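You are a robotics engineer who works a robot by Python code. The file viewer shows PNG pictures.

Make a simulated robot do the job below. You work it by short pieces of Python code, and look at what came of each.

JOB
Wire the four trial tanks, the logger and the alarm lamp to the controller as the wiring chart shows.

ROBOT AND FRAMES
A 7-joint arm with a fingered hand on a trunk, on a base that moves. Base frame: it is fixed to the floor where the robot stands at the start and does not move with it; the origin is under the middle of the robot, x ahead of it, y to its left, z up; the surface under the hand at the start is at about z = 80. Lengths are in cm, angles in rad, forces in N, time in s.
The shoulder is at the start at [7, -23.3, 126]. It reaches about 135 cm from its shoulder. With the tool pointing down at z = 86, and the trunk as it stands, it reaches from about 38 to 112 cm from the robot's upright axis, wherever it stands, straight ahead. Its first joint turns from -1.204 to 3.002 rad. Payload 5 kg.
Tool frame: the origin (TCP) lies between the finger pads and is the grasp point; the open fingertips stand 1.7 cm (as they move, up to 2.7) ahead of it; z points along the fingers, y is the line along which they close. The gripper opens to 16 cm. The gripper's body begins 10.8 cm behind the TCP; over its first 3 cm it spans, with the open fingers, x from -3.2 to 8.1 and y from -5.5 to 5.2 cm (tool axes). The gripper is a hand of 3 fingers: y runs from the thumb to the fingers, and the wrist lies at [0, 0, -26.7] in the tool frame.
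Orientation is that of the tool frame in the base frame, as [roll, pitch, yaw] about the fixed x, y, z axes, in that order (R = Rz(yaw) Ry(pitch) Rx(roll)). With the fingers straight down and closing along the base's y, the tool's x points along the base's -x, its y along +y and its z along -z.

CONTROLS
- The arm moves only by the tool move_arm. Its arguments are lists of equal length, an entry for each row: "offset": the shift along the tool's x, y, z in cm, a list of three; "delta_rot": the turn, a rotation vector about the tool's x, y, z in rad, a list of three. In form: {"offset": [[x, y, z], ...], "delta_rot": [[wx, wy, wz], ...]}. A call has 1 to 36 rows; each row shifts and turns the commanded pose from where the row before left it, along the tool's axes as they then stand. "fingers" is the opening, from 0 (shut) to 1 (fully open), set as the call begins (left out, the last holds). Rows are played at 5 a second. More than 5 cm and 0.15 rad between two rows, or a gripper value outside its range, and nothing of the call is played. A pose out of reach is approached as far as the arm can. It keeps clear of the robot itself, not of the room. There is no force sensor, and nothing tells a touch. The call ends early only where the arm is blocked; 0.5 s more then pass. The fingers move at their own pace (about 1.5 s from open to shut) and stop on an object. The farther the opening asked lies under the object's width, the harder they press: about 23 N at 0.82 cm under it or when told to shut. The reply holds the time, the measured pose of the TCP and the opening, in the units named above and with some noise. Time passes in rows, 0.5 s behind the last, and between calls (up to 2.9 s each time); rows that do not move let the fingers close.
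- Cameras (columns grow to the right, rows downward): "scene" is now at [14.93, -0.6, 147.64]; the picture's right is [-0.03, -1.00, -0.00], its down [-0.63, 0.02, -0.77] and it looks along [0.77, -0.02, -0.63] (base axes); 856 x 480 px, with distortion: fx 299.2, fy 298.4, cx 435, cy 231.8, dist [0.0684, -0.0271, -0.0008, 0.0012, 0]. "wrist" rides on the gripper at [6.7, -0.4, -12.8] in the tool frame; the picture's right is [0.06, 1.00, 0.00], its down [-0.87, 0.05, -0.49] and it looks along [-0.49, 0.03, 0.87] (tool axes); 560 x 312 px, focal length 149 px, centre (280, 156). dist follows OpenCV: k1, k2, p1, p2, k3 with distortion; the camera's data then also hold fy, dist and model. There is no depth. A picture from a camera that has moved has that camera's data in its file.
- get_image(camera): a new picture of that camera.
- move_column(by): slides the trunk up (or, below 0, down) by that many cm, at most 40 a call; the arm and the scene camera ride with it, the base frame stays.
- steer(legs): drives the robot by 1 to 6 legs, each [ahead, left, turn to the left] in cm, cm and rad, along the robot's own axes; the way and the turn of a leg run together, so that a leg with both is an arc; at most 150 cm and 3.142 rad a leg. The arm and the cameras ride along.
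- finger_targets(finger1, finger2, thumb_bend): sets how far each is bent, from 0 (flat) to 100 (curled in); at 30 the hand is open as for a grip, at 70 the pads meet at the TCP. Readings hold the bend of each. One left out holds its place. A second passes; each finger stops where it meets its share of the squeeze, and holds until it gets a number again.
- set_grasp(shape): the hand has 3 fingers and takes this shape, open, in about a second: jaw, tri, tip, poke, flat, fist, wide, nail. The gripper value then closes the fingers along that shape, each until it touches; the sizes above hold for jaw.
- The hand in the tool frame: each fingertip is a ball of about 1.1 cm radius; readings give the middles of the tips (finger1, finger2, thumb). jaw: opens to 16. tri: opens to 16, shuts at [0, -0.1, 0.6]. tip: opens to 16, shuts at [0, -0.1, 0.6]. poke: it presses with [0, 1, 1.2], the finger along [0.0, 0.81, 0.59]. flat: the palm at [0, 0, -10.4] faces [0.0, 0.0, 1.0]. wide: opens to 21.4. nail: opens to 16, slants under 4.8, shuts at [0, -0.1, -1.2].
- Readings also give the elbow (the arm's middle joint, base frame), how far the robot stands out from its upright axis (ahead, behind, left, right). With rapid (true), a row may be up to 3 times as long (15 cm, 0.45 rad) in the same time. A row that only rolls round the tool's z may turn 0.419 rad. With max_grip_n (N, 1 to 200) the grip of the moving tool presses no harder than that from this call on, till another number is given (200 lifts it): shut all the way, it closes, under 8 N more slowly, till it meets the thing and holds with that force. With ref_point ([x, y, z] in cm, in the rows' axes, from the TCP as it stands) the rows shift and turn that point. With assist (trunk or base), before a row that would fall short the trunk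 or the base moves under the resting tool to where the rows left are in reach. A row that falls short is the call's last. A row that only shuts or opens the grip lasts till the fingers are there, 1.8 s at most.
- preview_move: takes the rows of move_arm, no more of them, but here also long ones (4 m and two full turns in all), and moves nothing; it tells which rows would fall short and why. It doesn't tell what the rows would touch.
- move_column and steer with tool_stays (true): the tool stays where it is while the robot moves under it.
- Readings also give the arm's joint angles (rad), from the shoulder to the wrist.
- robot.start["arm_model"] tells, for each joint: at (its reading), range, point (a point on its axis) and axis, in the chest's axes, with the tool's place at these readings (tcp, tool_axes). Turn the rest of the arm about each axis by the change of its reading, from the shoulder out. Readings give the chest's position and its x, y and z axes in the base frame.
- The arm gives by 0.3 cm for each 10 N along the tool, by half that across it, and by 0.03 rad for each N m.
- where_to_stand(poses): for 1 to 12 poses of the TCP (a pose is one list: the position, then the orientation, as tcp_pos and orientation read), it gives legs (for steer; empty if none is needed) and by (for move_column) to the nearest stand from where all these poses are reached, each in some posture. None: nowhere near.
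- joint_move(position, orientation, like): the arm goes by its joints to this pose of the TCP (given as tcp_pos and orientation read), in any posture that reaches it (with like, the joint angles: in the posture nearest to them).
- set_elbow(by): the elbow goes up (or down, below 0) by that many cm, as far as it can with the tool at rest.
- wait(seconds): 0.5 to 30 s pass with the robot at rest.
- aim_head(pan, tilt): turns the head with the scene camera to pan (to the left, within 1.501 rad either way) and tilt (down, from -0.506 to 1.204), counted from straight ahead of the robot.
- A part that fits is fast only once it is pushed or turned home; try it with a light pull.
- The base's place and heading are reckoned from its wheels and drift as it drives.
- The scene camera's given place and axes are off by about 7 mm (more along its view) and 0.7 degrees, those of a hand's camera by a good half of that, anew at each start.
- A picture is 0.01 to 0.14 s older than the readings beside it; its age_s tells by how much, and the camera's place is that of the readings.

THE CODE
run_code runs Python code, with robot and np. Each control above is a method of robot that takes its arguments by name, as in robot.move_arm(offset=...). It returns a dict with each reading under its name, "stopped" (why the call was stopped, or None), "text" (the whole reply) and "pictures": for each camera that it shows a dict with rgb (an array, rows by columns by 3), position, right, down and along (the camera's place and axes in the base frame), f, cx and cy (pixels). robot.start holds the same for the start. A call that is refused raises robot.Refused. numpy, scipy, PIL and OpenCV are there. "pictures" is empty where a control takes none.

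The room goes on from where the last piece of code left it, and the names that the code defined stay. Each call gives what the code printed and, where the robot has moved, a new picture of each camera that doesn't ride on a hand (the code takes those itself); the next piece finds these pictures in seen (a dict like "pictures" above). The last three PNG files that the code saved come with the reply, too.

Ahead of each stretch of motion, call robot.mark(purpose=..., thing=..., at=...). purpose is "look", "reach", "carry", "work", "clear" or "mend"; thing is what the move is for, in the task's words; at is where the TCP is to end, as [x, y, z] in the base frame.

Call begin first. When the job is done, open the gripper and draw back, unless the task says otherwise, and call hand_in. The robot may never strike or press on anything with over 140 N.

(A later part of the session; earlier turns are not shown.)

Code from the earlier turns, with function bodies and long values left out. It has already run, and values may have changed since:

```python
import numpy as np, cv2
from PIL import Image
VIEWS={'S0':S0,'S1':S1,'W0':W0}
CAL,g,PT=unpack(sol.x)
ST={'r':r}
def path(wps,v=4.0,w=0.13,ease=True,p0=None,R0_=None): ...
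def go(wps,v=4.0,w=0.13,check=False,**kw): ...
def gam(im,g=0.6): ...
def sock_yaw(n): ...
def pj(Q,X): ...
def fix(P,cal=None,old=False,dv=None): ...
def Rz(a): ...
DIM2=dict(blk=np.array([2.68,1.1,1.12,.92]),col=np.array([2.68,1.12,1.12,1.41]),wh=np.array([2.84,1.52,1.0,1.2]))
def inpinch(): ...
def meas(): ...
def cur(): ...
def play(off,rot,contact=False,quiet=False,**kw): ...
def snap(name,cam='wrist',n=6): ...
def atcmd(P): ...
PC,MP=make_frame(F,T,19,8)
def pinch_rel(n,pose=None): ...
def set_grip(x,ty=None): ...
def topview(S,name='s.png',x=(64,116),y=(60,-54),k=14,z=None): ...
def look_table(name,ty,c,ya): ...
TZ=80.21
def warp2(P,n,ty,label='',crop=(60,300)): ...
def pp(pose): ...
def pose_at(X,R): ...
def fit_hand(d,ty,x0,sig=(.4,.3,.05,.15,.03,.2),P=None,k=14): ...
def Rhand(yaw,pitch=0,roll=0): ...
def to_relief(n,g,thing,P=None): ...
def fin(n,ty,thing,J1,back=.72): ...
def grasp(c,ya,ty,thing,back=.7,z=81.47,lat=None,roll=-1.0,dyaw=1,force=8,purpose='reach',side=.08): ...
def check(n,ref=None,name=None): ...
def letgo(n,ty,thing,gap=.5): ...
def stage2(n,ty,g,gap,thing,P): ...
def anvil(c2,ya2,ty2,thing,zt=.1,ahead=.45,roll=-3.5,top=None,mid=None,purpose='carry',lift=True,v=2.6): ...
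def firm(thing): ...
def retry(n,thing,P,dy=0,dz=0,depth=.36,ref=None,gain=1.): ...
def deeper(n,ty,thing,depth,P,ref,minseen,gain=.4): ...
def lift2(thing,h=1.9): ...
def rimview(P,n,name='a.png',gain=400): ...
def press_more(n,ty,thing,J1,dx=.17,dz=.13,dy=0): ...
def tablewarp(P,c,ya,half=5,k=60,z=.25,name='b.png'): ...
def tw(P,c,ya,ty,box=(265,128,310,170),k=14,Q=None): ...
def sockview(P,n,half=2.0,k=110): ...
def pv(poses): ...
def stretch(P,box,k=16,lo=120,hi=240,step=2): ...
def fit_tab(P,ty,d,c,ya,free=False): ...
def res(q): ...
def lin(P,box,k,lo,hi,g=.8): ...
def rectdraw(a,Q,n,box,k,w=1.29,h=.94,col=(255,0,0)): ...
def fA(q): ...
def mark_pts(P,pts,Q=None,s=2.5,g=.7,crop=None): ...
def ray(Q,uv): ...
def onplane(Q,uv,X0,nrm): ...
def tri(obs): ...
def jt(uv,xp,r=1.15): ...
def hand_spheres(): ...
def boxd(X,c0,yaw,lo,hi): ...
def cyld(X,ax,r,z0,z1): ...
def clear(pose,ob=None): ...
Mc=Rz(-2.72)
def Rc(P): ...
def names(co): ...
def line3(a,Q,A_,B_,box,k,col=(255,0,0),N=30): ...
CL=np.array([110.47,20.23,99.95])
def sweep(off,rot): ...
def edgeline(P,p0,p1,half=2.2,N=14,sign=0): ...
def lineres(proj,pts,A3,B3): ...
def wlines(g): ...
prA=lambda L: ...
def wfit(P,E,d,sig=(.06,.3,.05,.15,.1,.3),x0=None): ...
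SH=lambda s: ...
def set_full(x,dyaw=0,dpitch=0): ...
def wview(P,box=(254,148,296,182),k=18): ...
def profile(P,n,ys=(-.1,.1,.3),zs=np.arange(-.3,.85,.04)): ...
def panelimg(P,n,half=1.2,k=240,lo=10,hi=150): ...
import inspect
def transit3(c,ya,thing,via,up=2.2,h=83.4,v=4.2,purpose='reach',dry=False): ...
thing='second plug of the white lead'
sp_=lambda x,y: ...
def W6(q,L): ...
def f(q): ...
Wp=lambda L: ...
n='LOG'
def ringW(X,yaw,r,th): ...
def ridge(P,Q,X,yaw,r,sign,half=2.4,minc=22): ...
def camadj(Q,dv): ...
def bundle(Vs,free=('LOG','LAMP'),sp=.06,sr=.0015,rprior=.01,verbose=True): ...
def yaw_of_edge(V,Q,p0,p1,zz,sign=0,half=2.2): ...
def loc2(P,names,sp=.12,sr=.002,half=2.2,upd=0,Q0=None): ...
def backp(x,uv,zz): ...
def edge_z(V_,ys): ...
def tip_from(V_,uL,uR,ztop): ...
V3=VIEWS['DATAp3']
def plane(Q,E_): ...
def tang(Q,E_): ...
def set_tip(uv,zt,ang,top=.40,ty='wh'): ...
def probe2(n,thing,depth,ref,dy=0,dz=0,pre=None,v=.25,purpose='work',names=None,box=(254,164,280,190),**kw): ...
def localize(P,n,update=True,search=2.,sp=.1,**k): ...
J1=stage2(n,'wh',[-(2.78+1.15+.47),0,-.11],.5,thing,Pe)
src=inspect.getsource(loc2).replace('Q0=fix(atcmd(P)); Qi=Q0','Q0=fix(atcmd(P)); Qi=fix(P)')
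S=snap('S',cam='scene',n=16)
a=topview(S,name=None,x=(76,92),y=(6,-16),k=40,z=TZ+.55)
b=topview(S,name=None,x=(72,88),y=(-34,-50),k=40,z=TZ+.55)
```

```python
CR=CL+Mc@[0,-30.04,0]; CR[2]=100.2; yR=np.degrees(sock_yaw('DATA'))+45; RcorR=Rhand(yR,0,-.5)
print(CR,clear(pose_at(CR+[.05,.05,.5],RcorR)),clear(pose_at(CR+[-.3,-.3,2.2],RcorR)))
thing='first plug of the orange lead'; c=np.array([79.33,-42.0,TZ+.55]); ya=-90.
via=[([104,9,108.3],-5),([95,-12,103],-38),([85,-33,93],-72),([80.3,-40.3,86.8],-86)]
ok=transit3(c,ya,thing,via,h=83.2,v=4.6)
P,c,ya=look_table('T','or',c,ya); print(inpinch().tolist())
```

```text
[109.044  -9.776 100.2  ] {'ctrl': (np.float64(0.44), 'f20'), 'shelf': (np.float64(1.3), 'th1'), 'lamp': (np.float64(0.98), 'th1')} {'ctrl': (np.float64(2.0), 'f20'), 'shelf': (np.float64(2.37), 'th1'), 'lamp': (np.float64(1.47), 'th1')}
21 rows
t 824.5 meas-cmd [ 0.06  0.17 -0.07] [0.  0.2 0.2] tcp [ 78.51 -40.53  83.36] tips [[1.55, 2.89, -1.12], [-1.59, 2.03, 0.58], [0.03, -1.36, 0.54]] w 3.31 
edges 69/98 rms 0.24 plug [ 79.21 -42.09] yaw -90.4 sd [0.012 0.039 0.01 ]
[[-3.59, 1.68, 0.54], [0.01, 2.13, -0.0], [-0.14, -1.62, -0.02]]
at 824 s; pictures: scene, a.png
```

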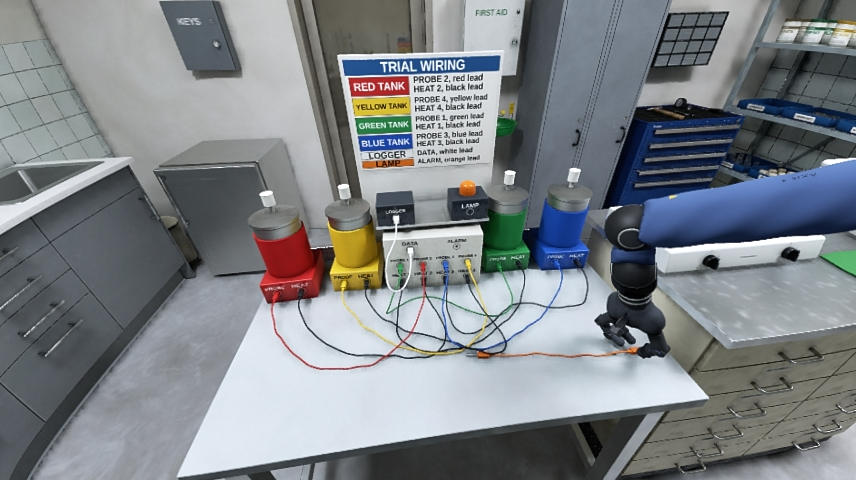

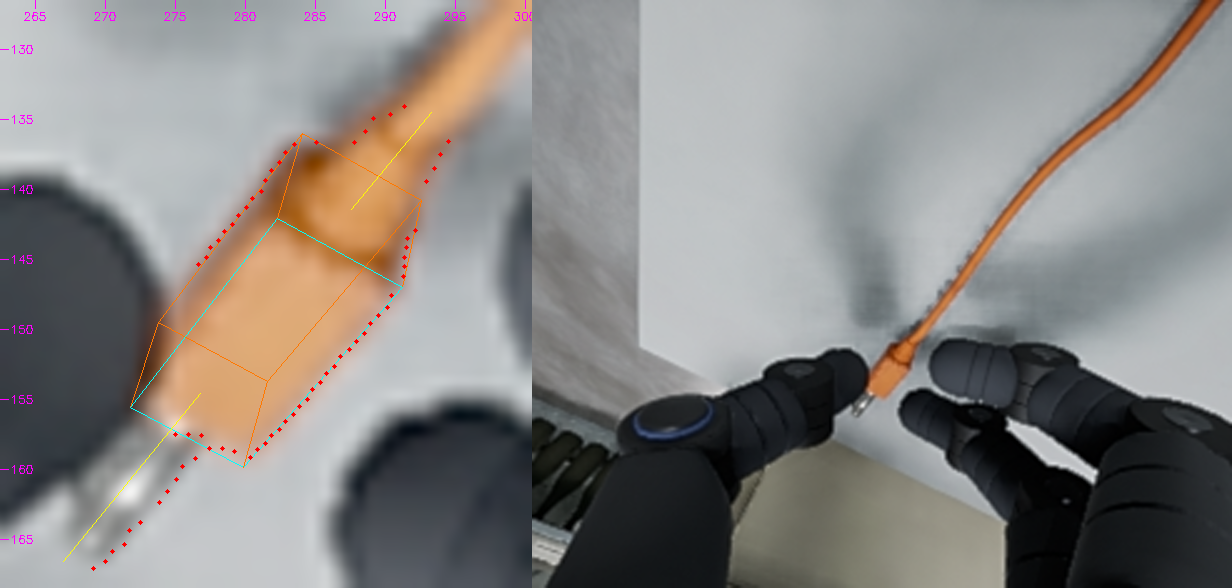

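```python
P=snap('T',n=20); Q=fix(atcmd(P))
box=(258,146,288,176); k=24; a=lin(P,box,k,40,240,1.)
for al in (1.34,2.34,3.34,3.84,4.34):
    for l_ in (-.32,0,.32):
        u=pj(Q,c+Rz(ya)@[al,l_,0])[0]; cv2.circle(a,(int((u[0]-box[0]+.5)*k),int((u[1]-box[1]+.5)*k)),2,(255,0,0),-1)
tablewarp(P,c,ya,half=5,k=72,z=.55); Image.fromarray(np.hstack([a,np.array(Image.open('b.png'))])).save('b.png')
```

```text
at 824 s; pictures: b.png
```

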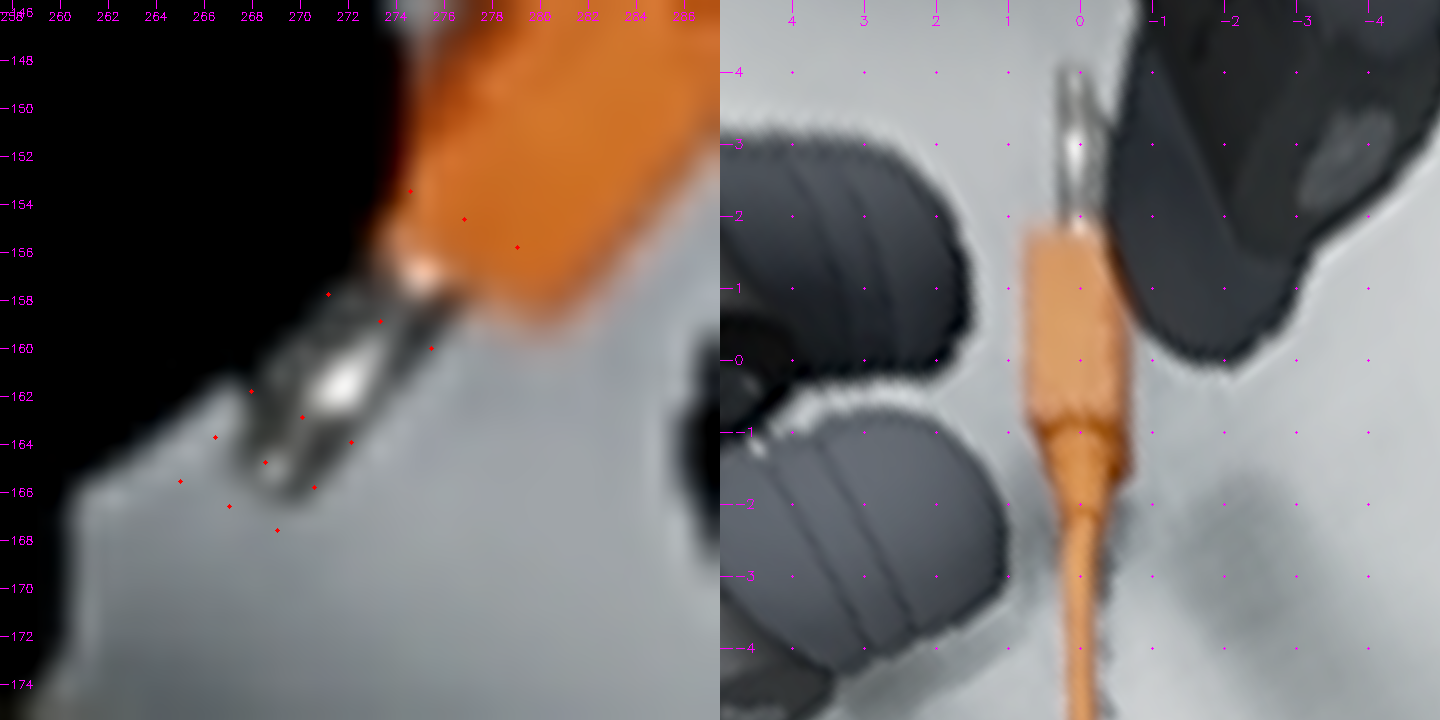

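```python
DIM2['or']=np.array([2.68,1.15,1.1,2.6])
A,B,x=grasp(c,ya,'or',thing,back=.4,z=81.42,roll=-.5)
```

```text
t 825.7 meas-cmd [-0.01 -0.07  0.03] [ 0.3  0.1 -0.2] tcp [ 78.71 -41.    81.71] tips [[1.55, 2.89, -1.12], [-1.59, 2.03, 0.58], [0.0, -1.45, 0.39]] w 3.3 
tips z [81.946 81.38  81.567]
t 827.1 bend [66.0, 69.0, 68.0] tips [[1.55, 2.89, -1.12], [-1.48, 1.39, 0.38], [0.04, -1.51, 0.34]] d 3.27 
hand z [81.71 81.68 81.68] plug z in pinch -0.60 [[-3.59, 1.68, 0.54], [0.09, 1.5, 0.23], [-0.16, -1.76, 0.18]]
edges 51/93 rms 0.38 in hand [ 0.33 -0.09 -0.6 ] [-8.4 -0.3 -2.1] sd [0.05 0.02 0.03] [0.7 1.  3.9]
tip in pinch [ 4.22 -0.66 -0.62]
at 827 s; pictures: scene, a.png
```

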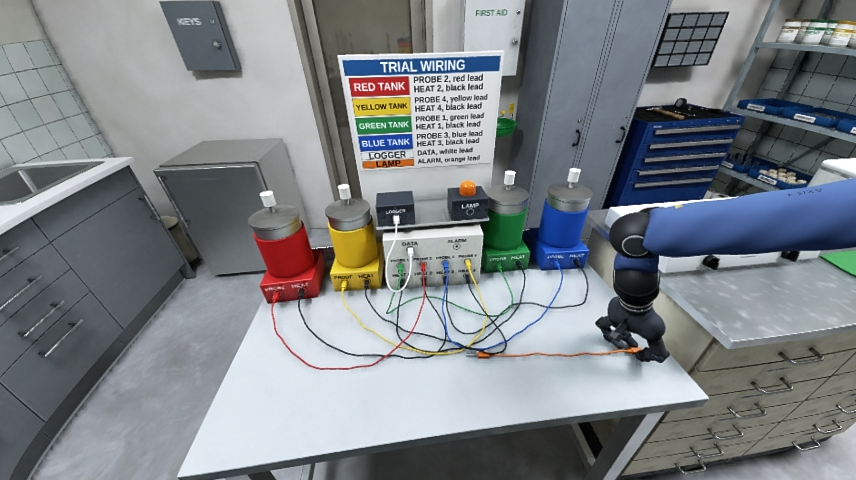

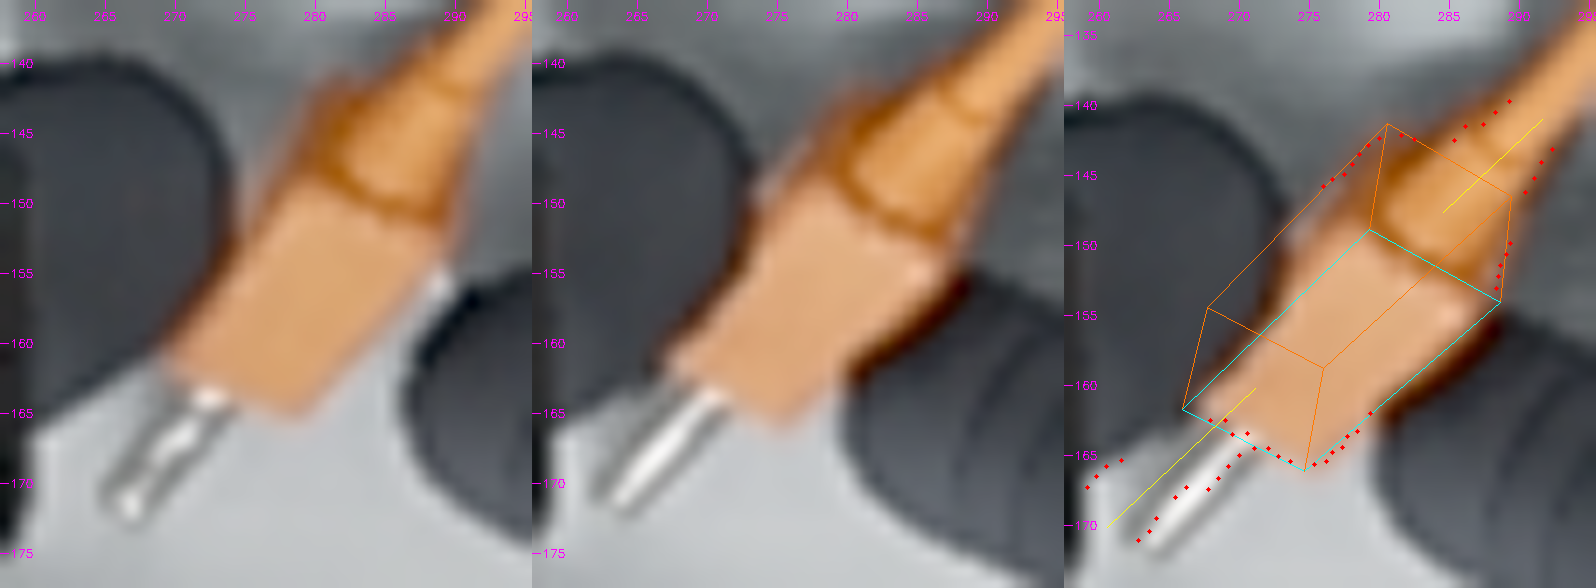

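```python
d={(-1,-1,1):(277.0,148.7),(-1,1,1):(287.7,153.4),(1,1,1):(275.4,166.6),(1,-1,1):(266.6,161.9),(-1,-1,-1):(280.2,141.6),'t':(263.3,171.3)}
x=fit_hand(d,'or',[.4,-.1,-.6,-.05,0,0],sig=(.4,.3,.04,.15,.04,.2),P=B,k=16); set_grip(x,'or')
C,ok=lift2(thing)
if ok:
    wps=[pose_at([78,-42.5,89],Rhand(-92)),pose_at([76,-43,95.5],Rhand(-93)),pose_at([76,-42.6,99.3],Rhand(-90))]
    off,rot=path(wps,v=2.6,w=.135); pv_=robot.preview_move(offset=off,delta_rot=rot)['text']; print(len(off),pv_)
    if 'every row' in pv_:
        robot.mark(purpose='carry',thing=thing,at=wps[-1][0].round(1).tolist()); play(off,rot)
    P=snap('Oh',n=6); S=snap('S',cam='scene',n=6); topview(S,x=(68,100),y=(10,-50),k=20)
    Image.fromarray(np.hstack([B['fitim'][:660]]+[lin(p_,(254,134,298,178),15,20,240,.9) for p_ in (P,)])).save('b.png')
else: Image.fromarray(np.hstack([lin(p_,(254,134,298,180),15,20,240,.9) for p_ in (B,C)])).save('b.png')
```

```text
in hand [ 0.35 -0.07 -0.6 ] [-2.9 -1.1  3.3] sd [0.05 0.02 0.04] [0.6 0.7 1.8] res [ 0.6 -0.3 -0.3  0.4  0.   0.1 -0.   0.2 -0.3 -0.3  0.1 -0. ]
tip in pinch [ 4.29 -0.27 -0.68]
plug shift px [-4.5  3.5] match 0.56
at 828 s; pictures: scene, b.png
```

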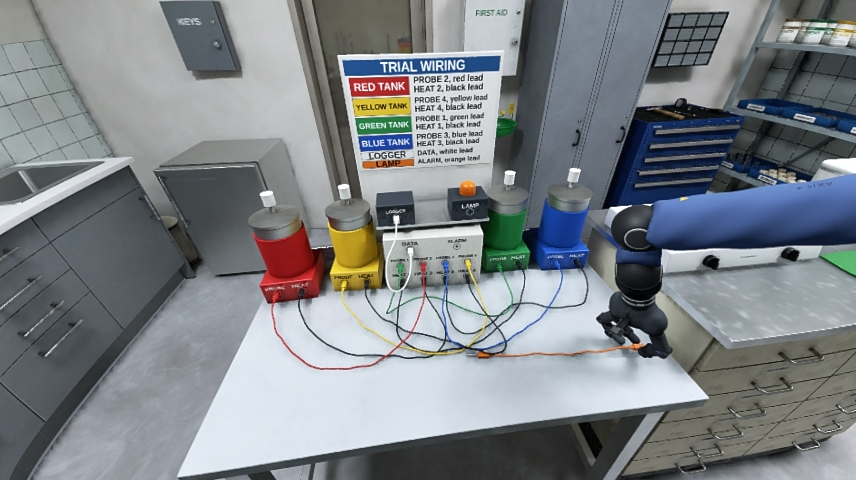

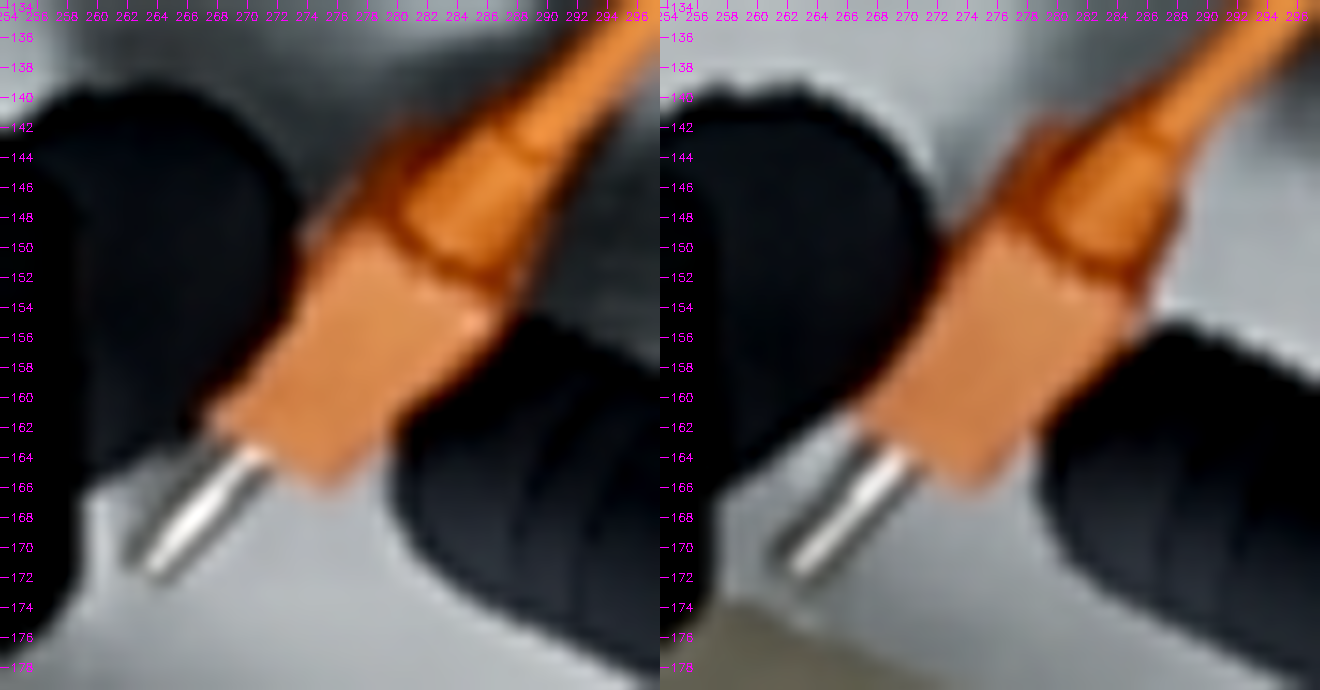

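```python
wps=[pose_at([78,-42.5,89],Rhand(-92)),pose_at([76,-43,95.5],Rhand(-93)),pose_at([76,-42.6,99.3],Rhand(-90))]
off,rot=path(wps,v=2.6,w=.135); pv_=robot.preview_move(offset=off,delta_rot=rot)['text']; print(len(off),pv_)
if 'every row' in pv_:
    robot.mark(purpose='carry',thing=thing,at=wps[-1][0].round(1).tolist()); play(off,rot)
P=snap('Oh',n=4); S=snap('S',cam='scene',n=4); topview(S,x=(68,100),y=(10,-50),k=20)
Image.fromarray(np.hstack([lin(p_,(254,134,298,178),15,20,240,.9) for p_ in (C,P)])).save('b.png')
```

```text
8 would fall short: row 5, 6, 7, 8 (row 5: joint 3, 5 at its end (1 is at the shoulder); short by 2.3 cm and 0.0 rad; another posture of the arm reaches the last pose; with assist the robot looks for a place from which the rows are in reach)
fingertips at the last pose, as now bent (base frame): [[77.7, -39.0, 99.9], [77.4, -42.7, 99.6], [74.1, -42.5, 99.5]]
at 828 s; pictures: scene, s.png, b.png
```

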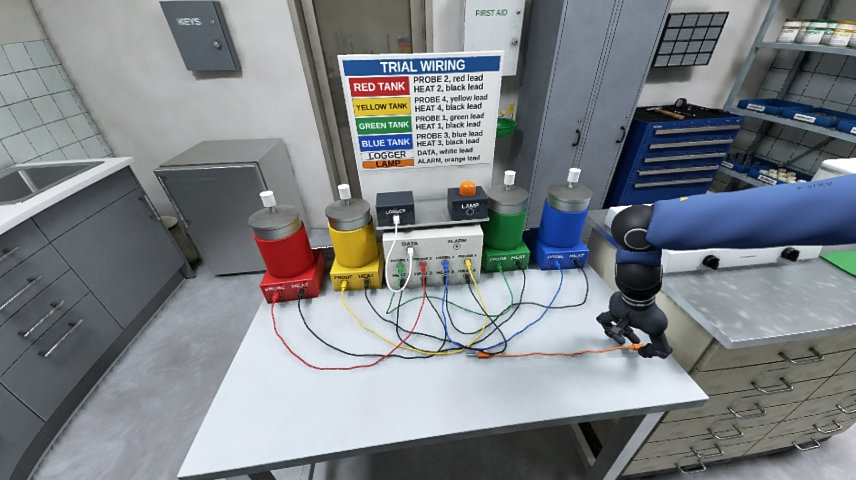

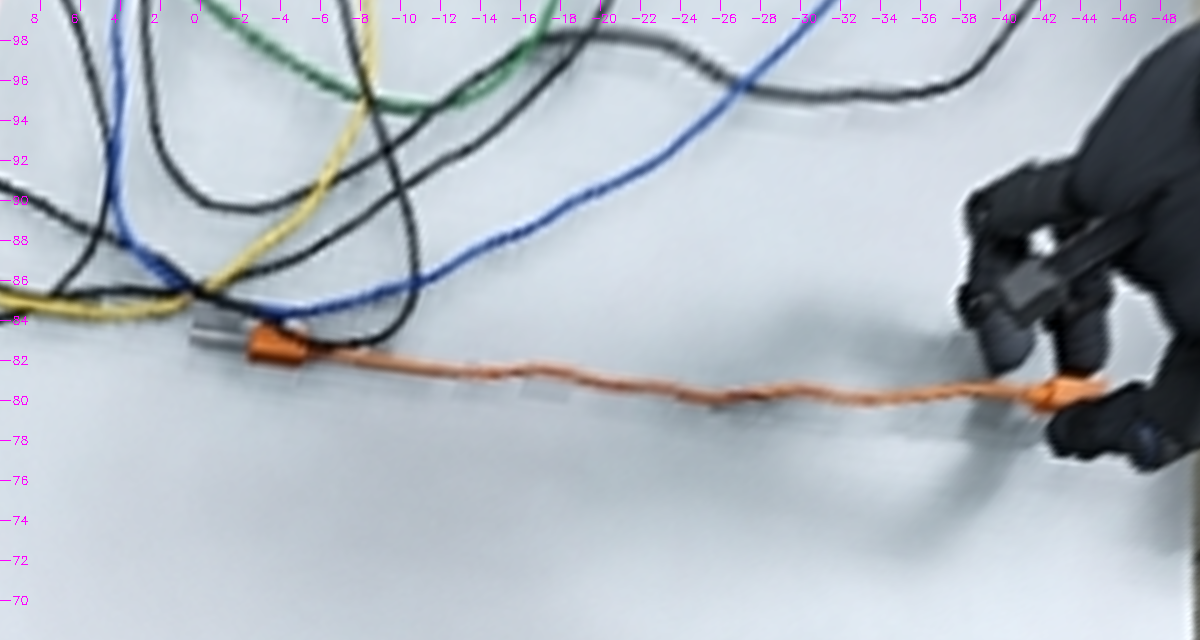

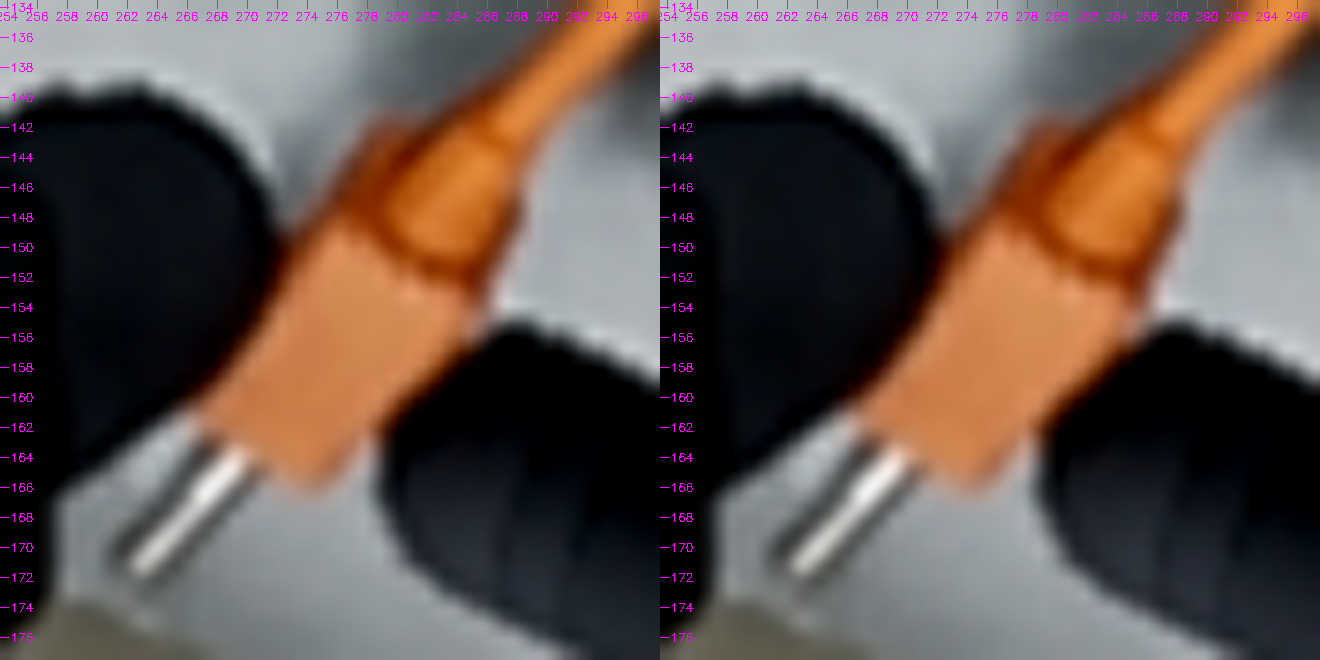

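```python
for ys in [(-82,-72,-64),(-78,-64,-54),(-74,-56,-44),(-70,-48,-34)]:
    wps=[pose_at([78,-42.8,89],Rhand(ys[0])),pose_at([76.3,-43.6,95.5],Rhand(ys[1])),pose_at([76.3,-43.3,99.3],Rhand(ys[2]))]
    off,rot=path(wps,v=2.6,w=.135); pv_=robot.preview_move(offset=off,delta_rot=rot)['text']; print(ys,len(off),pv_[:150])
    if 'every row' in pv_: break
if 'every row' in pv_:
    robot.mark(purpose='carry',thing=thing,at=wps[-1][0].round(1).tolist()); play(off,rot)
    P=snap('Oh',n=4); S=snap('S',cam='scene',n=4); topview(S,x=(68,100),y=(10,-50),k=20)
    Image.fromarray(np.hstack([lin(p_,(254,134,298,178),15,20,240,.9) for p_ in (C,P)])).save('b.png'); print(ST['r']['joint_angles'] if 'joint_angles' in ST['r'] else ST['r']['text'])
```

```text
(-82, -72, -64) 8 would fall short: row 5, 6, 7, 8 (row 5: joint 3, 5 at its end (1 is at the shoulder); short by 2.2 cm and 0.052 rad; another posture of the arm reach
(-78, -64, -54) 8 would fall short: row 5, 6, 7, 8 (row 5: joint 3, 5 at its end (1 is at the shoulder); short by 2.1 cm and 0.07 rad; another posture of the arm reache
(-74, -56, -44) 8 would fall short: row 5, 6, 7, 8 (row 5: joint 3, 5 at its end (1 is at the shoulder); short by 2.2 cm and 0.105 rad; another posture of the arm reach
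(-70, -48, -34) 9 would fall short: row 5, 6, 7, 8, 9 (row 5: joint 3, 5 at its end (1 is at the shoulder); short by 0.9 cm and 0.052 rad; another posture of the arm re
at 828 s; pictures: scene
```

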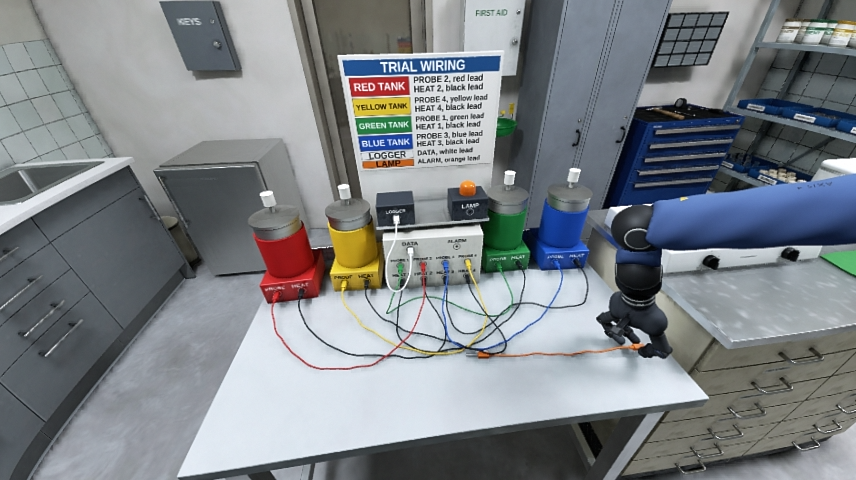

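```python
print(ST['r']['text']); am=robot.start['arm_model']; print([ (j['range']) for j in am['joints']] if 'joints' in am else am)
def pvw(wps,v=2.6):
    off,rot=path(wps,v=v,w=.135); t=robot.preview_move(offset=off[:36],delta_rot=rot[:36])['text']; return off,rot,('every row' in t),t[:110]
for X1,X2,y1,y2,pi,ro in [([79,-43.5,91],[80,-44,99],-80,-65,0,0),([80,-44,91],[83,-45,99],-80,-65,0,0),([78,-43,91],[76.3,-43.3,99],-80,-65,12,0),([78,-43,91],[76.3,-43.3,99],-80,-65,-12,0),([78,-43,91],[76.3,-43.3,99],-80,-65,0,12),([78,-43,91],[76.3,-43.3,99],-80,-65,0,-12),([78,-43,91],[76.3,-43.3,99],-80,-65,12,-12),([78,-45,88],[77,-48,93],-85,-75,0,0)]:
    print(X2,y2,pi,ro,pvw([pose_at(X1,Rhand(y1,pi/2,ro/2)),pose_at(X2,Rhand(y2,pi,ro))])[2:])
```

```text
clock: 828.4
tcp_pos: [78.8, -40.92, 83.52]
orientation: [-3.0, 0.297, 2.006]
grip_width: 3.5
shape: fingers
bend: [66.0, 70.0, 67.0]
fingertips: [[1.55, 2.89, -1.12], [-1.42, 1.33, 0.41], [0.04, -1.7, 0.34]]
joint angles: [2.115, 1.11, -2.48, 2.129, -1.37, -0.211, 2.1]
elbow: [54.18, -57.4, 137.29]
joints allow a turn about the tool's z of: [0.873, -5.061]
trunk travel left (down, up): [-65.0, 29.0]
robot x, y, heading: [22.12, 14.81, 0.006]
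stands out: [65.6, 28.0, 28.0, 83.3]
chest position: [22.57, 14.37, 125.99]
chest axes: [[1.0, 0.0035, -0.0033], [-0.0035, 1.0, 0.0055], [0.0034, -0.0055, 1.0]]
head pan, tilt: [-0.129, 0.559]
{'at': [2.12581, 0.30055, -1.87815, 1.54339, -1.46119, 0.52639, 1.18979], 'range': [[-1.15192, 2.96706], [-0.40143, 2.56563], [-2.56563, 2.56563], [0.03491, 2.51327], [-1.46608, 1.46608], [-2.00713, 2.00713], [-3.00197, 3.00197]], 'point': [[6.37, -14.22, 0.12], [6.37, -23.02, 0.14], [20.01, -27.98, 8.7], [53.33, -36.14, 28.27], [74.23, 0.9, 26.18], [78.69, -0.89, 18.08], [78.74, -0.92, 12.58]], 'axis': [[0.0, -1.0, 0.0024], [0.5312, -0.002, -0.8472], [0.8093, -0.2948, 0.5081], [-0.4304, 0.291, 0.8544], [0.798, -0.3196, 0.5109], [0.3721, 0.9282, -0.0007], [0.0088, -0.0043, -1.0]], 'slides': [False, False, False, False, False, False, False], 'tcp': [78.93, -1.01, -8.59], 'tool_axes': [[-1.0, 0.0002, -0.0089], [0.0003, 1.0, -0.0043], [0.0088, -0.0043, -1.0]]}
[80, -44, 99] -65 0 0 (False, 'would fall short: row 6, 7, 8 (row 6: joint 3, 5 at its end (1 is at the shoulder); short by 2.1 cm and 0.07 r')
[83, -45, 99] -65 0 0 (True, 'every row is in reach\nfingertips at the last pose, as now bent (base frame): [[83.0, -41.0, 99.6], [84.3, -44.')
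[76.3, -43.3, 99] -65 12 0 (False, 'would fall short: row 4, 5, 6, 7, 8 (row 4: joint 3, 5 at its end (1 is at the shoulder); short by 0.7 cm and ')
[76.3, -43.3, 99] -65 -12 0 (False, 'would fall short: row 6, 7, 8 (row 6: joint 3, 5 at its end (1 is at the shoulder); short by 2.4 cm and 0.087 ')
[76.3, -43.3, 99] -65 0 12 (False, 'would fall short: row 5, 6, 7, 8 (row 5: joint 3, 5 at its end (1 is at the shoulder); short by 0.6 cm and 0.0')
[76.3, -43.3, 99] -65 0 -12 (False, 'would fall short: row 5, 6, 7, 8 (row 5: joint 3, 5 at its end (1 is at the shoulder); short by 2.2 cm and 0.0')
[76.3, -43.3, 99] -65 12 -12 (False, 'would fall short: row 4, 5, 6, 7, 8 (row 4: joint 3, 5 at its end (1 is at the shoulder); short by 1.5 cm and ')
[77, -48, 93] -75 0 0 (False, 'would fall short: row 5, 6 (row 5: joint 3, 5 at its end (1 is at the shoulder); short by 2.6 cm and 0.07 rad;')
at 828 s; pictures: scene
```

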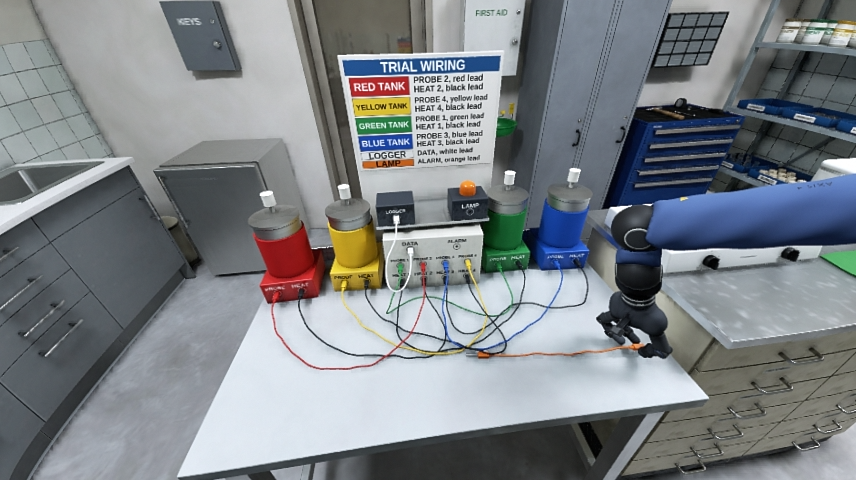

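```python
for wps in ([pose_at([79,-43.6,87.5],Rhand(-86)),pose_at([80.6,-45,93],Rhand(-77)),pose_at([83,-45.3,99.5],Rhand(-65))],[pose_at([80,-44,91],Rhand(-80)),pose_at([83,-45,99],Rhand(-65))]):
    off,rot,ok,t_=pvw(wps); print(ok,t_)
    if ok: break
if ok:
    robot.mark(purpose='carry',thing=thing,at=wps[-1][0].round(1).tolist()); play(off,rot)
    P=snap('Oh',n=4); S=snap('S',cam='scene',n=4); topview(S,x=(68,100),y=(10,-50),k=20)
    Image.fromarray(np.hstack([lin(p_,(254,134,298,178),15,20,240,.9) for p_ in (C,P)])).save('b.png')
```

```text
False would fall short: row 7 (row 7: joint 3, 5 at its end (1 is at the shoulder); short by 1.8 cm and 0.052 rad; a
True every row is in reach
fingertips at the last pose, as now bent (base frame): [[83.0, -41.0, 99.6], [84.3, -44.
t 830.6 meas-cmd [ 0.14  0.   -0.03] [-0.2 -0.2 -0.1] tcp [ 82.44 -44.42  99.3 ] tips [[1.55, 2.89, -1.12], [-1.42, 1.33, 0.41], [0.04, -1.7, 0.34]] w 3.5
at 831 s; pictures: scene, s.png, b.png
```

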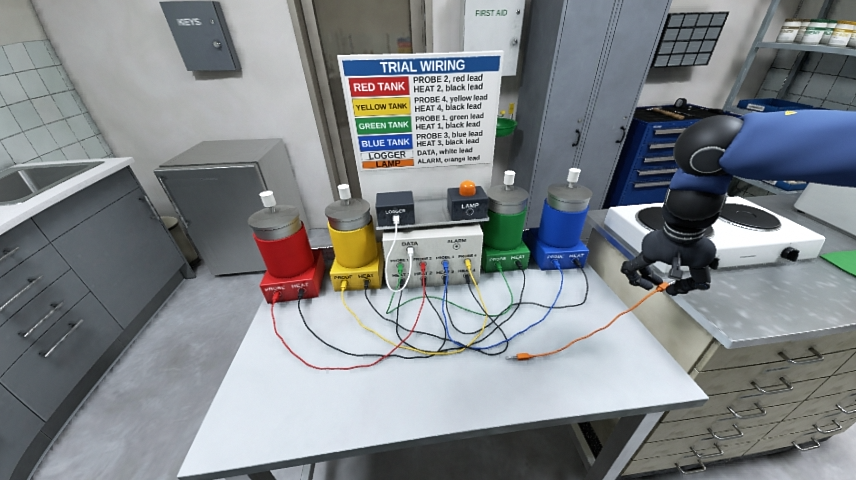

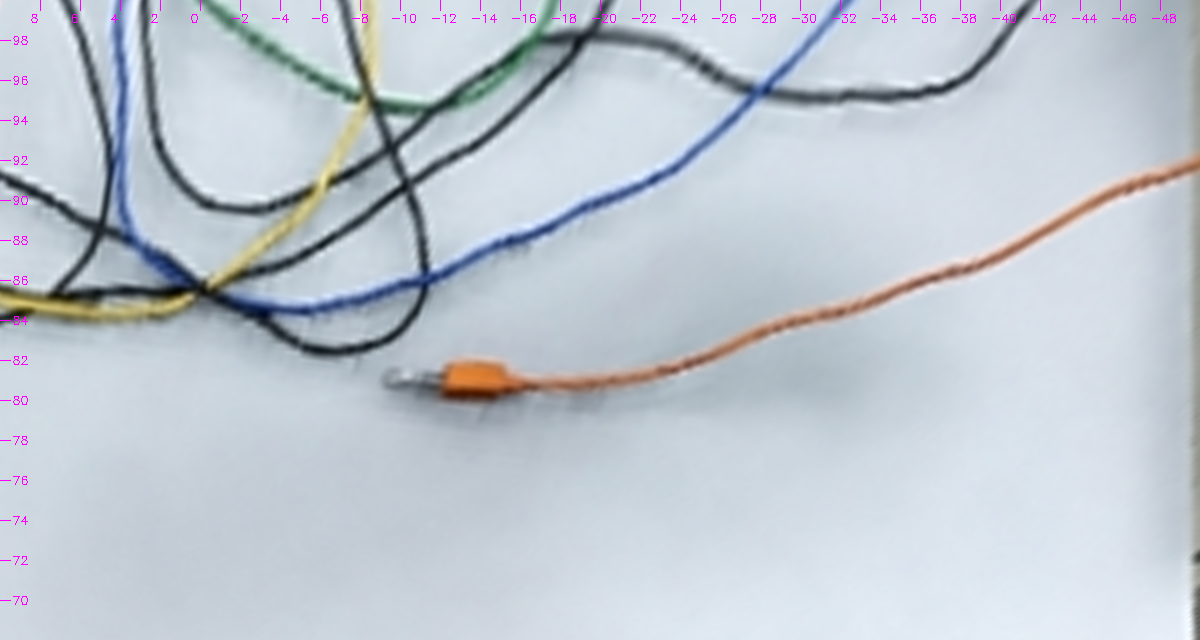

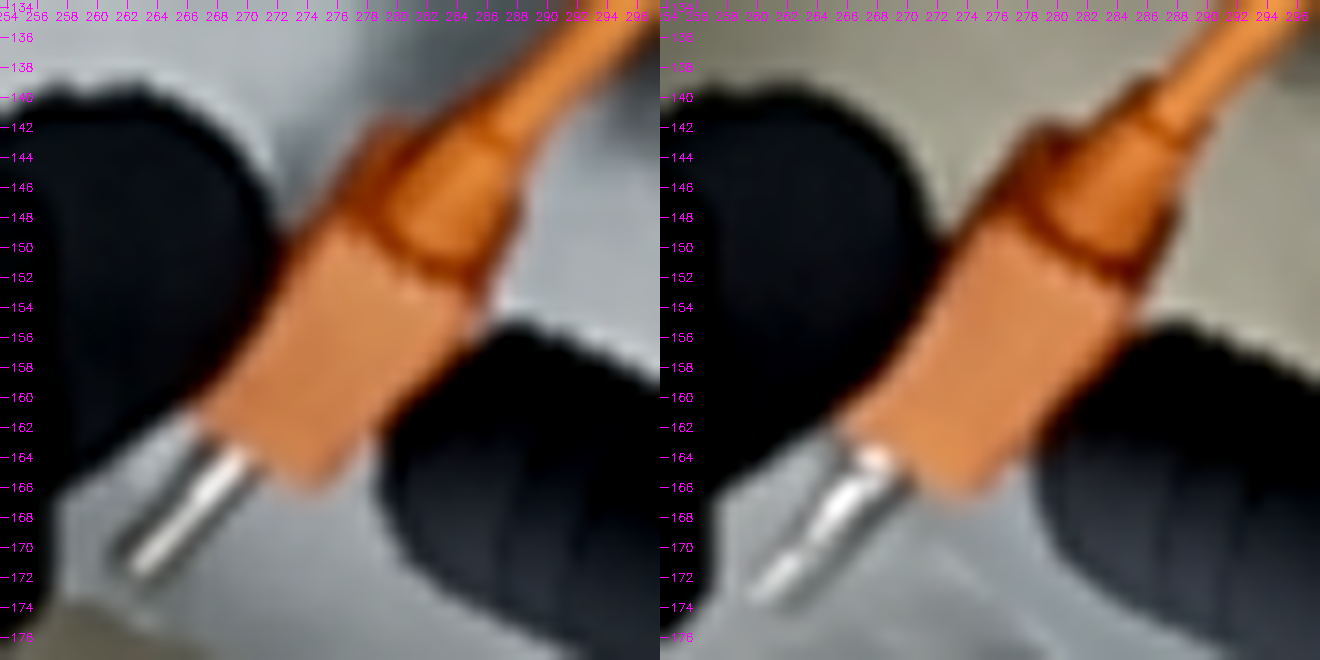

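```python
t=inpinch(); midt=(t[1]+t[2])/2*[1,1,0]; RpR=RcorR@MP; aR=RpR[:,0]; print(midt)
MR=CR+Mc@[.06,.06,0]
XhR=MR-RpR@midt-.35*aR; XhR[2]=102.2
wps=[pose_at([90,-39,101.3],Rhand(-35)),pose_at([98.5,-28,102.6],Rhand(0)),pose_at([104.8,-16.5,103],Rhand(27)),pose_at(XhR,RcorR)+(1.8,)]
off,rot,ok,t_=pvw(wps,v=3.4); print(len(off),t_,sweep(off,rot)[-5:])
if ok:
    robot.mark(purpose='carry',thing=thing+', seating it in the grip on the way',at=wps[-1][0].round(1).tolist()); play(off,rot)
    P=snap('cR',n=10); loc2(P,['LAMP','ALARM','DATA','LOG'],sp=.2); print(pp(cur()).round(2),pp(P['true']).round(2),inpinch().tolist())
    Image.fromarray(mark_pts(P,{'CR':CR,'b':CR-[0,0,8],'LAMP':PT['LAMP'],'AL':PT['ALARM']})).save('a.png')
    Image.fromarray(np.hstack([lin(p_,(252,134,296,180),15,20,240,.9) for p_ in (VIEWS['Oh'],P)])).save('b.png')
```

```text
[-0.01 -0.26  0.  ]
18 every row is in reach
fingertips at the last pose, as now bent (base frame): [[104.8, -10.8, 102.9], [107.7, - [(9.0, 3.1), (9.0, 2.0), (9.0, 1.7), (1.9, 1.4), (1.2, 1.2)]
t 834.5 meas-cmd [-0.13  0.06  0.11] [-0.1 -0.2 -0.2] tcp [108.2  -10.51 102.64] tips [[1.55, 2.89, -1.12], [-1.46, 1.15, 0.36], [0.04, -1.7, 0.34]] w 3.5 
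rings [('LAMP', 48, 0.09), ('DATA', 13, 0.14)] seen-cmd [-0.08 -0.14 -0.1 ] [0. 0. 0.]
[108.56  -9.7  102.31] [108.48  -9.84 102.21] [[-3.59, 1.68, 0.54], [0.15, 1.27, 0.28], [-0.09, -1.94, 0.21]]
at 835 s; pictures: scene, a.png, b.png
```

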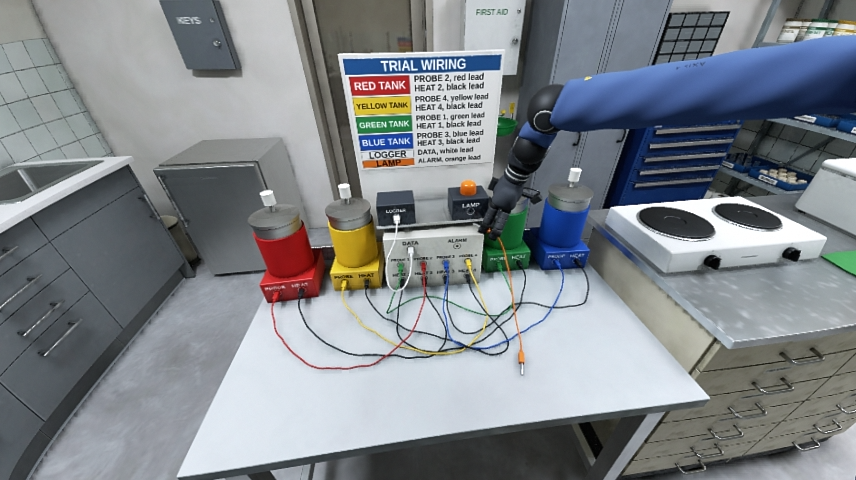

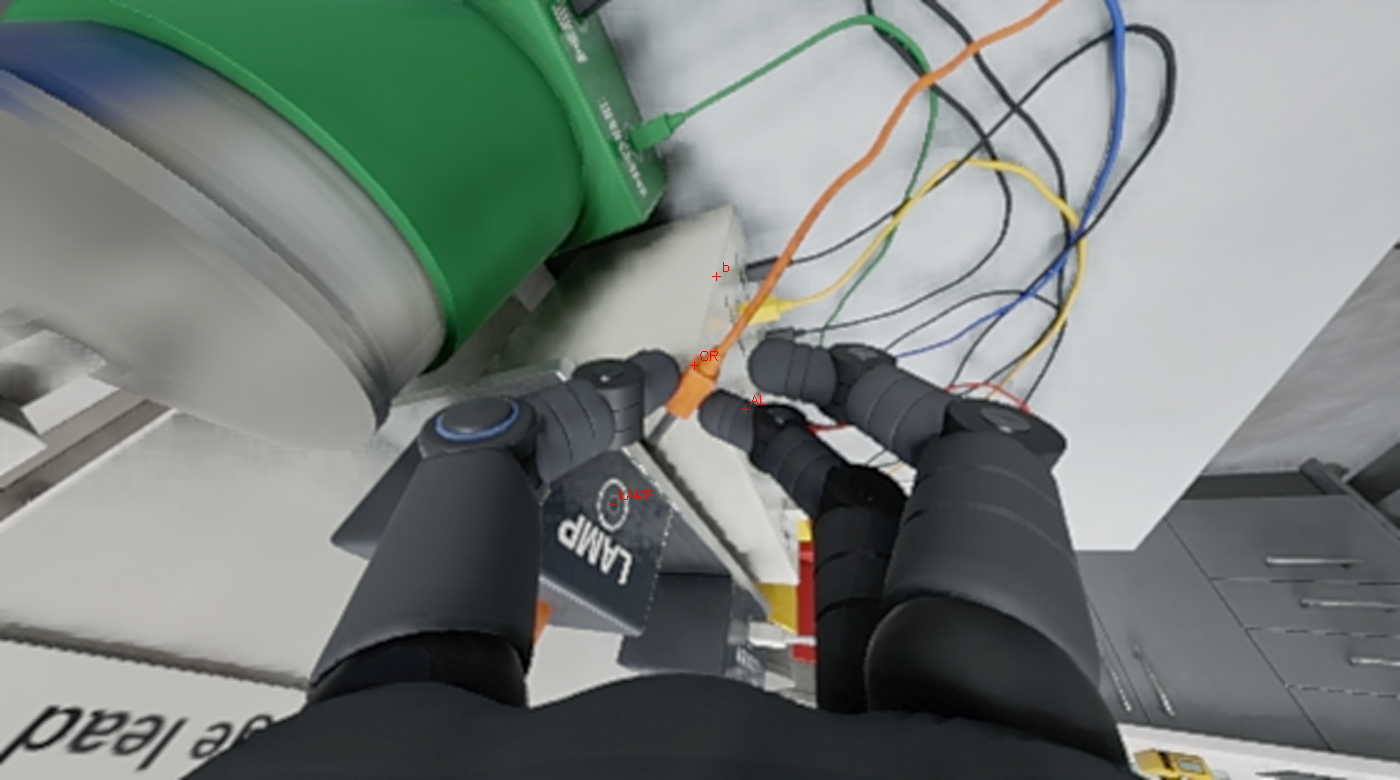

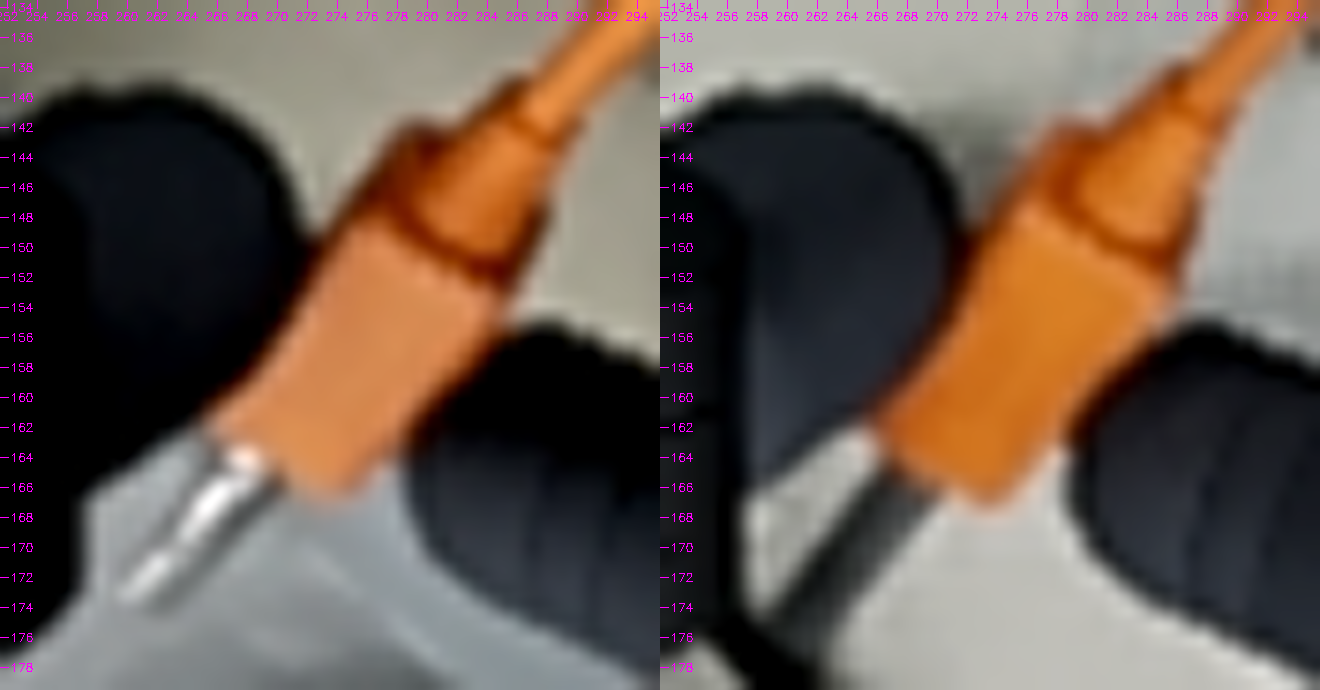

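```python
print('meas',np.mean([pp(meas()) for _ in range(8)],0).round(2))
ST['cmd']=(cur()[0]+.6*(P['true'][0]-cur()[0]),cur()[1])
midt=np.array([.03,-.33,0]); M1=CR+Mc@[.19,.19,0]-RpR@midt; M1[2]=0
robot.mark(purpose='carry',thing=thing+', seating it in the grip on the way',at=pose_at(M1+[0,0,100.6],RcorR)[0].round(1).tolist())
go([pose_at(M1+[0,0,101.55],RcorR)+(.45,),pose_at(M1+[0,0,100.6],RcorR)+(.22,)],contact=True)
P1=snap('AnR',n=14); loc2(P1,['LAMP','ALARM','DATA','LOG'],sp=.2); print(inpinch().tolist(),'pinch cmd',pp(cur()).round(2),'seen',pp(P1['true']).round(2),'meas',np.mean([pp(meas()) for _ in range(6)],0).round(2))
Image.fromarray(np.hstack([lin(p_,(250,138,294,186),15,10,230,.8) for p_ in (P,P1)])).save('b.png')
```

```text
meas [108.56  -9.69 102.3 ]
t 837.2 meas-cmd [-0.02  0.03  0.18] [ 0.1 -0.2  0.3] tcp [108.65 -10.18 100.93] tips [[1.55, 2.89, -1.12], [-1.45, 1.19, 0.34], [0.0, -1.61, 0.59]] w 3.46 
rings [('LAMP', 48, 0.06), ('DATA', 22, 0.32)] seen-cmd [-0.13 -0.08  0.06] [0.  0.  0.4]
[[-3.59, 1.68, 0.54], [0.12, 1.3, 0.29], [-0.01, -1.84, -0.03]] pinch cmd [109.    -9.37 100.6 ] seen [108.87  -9.45 100.66] meas [108.98  -9.34 100.78]
at 837 s; pictures: scene, b.png
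```

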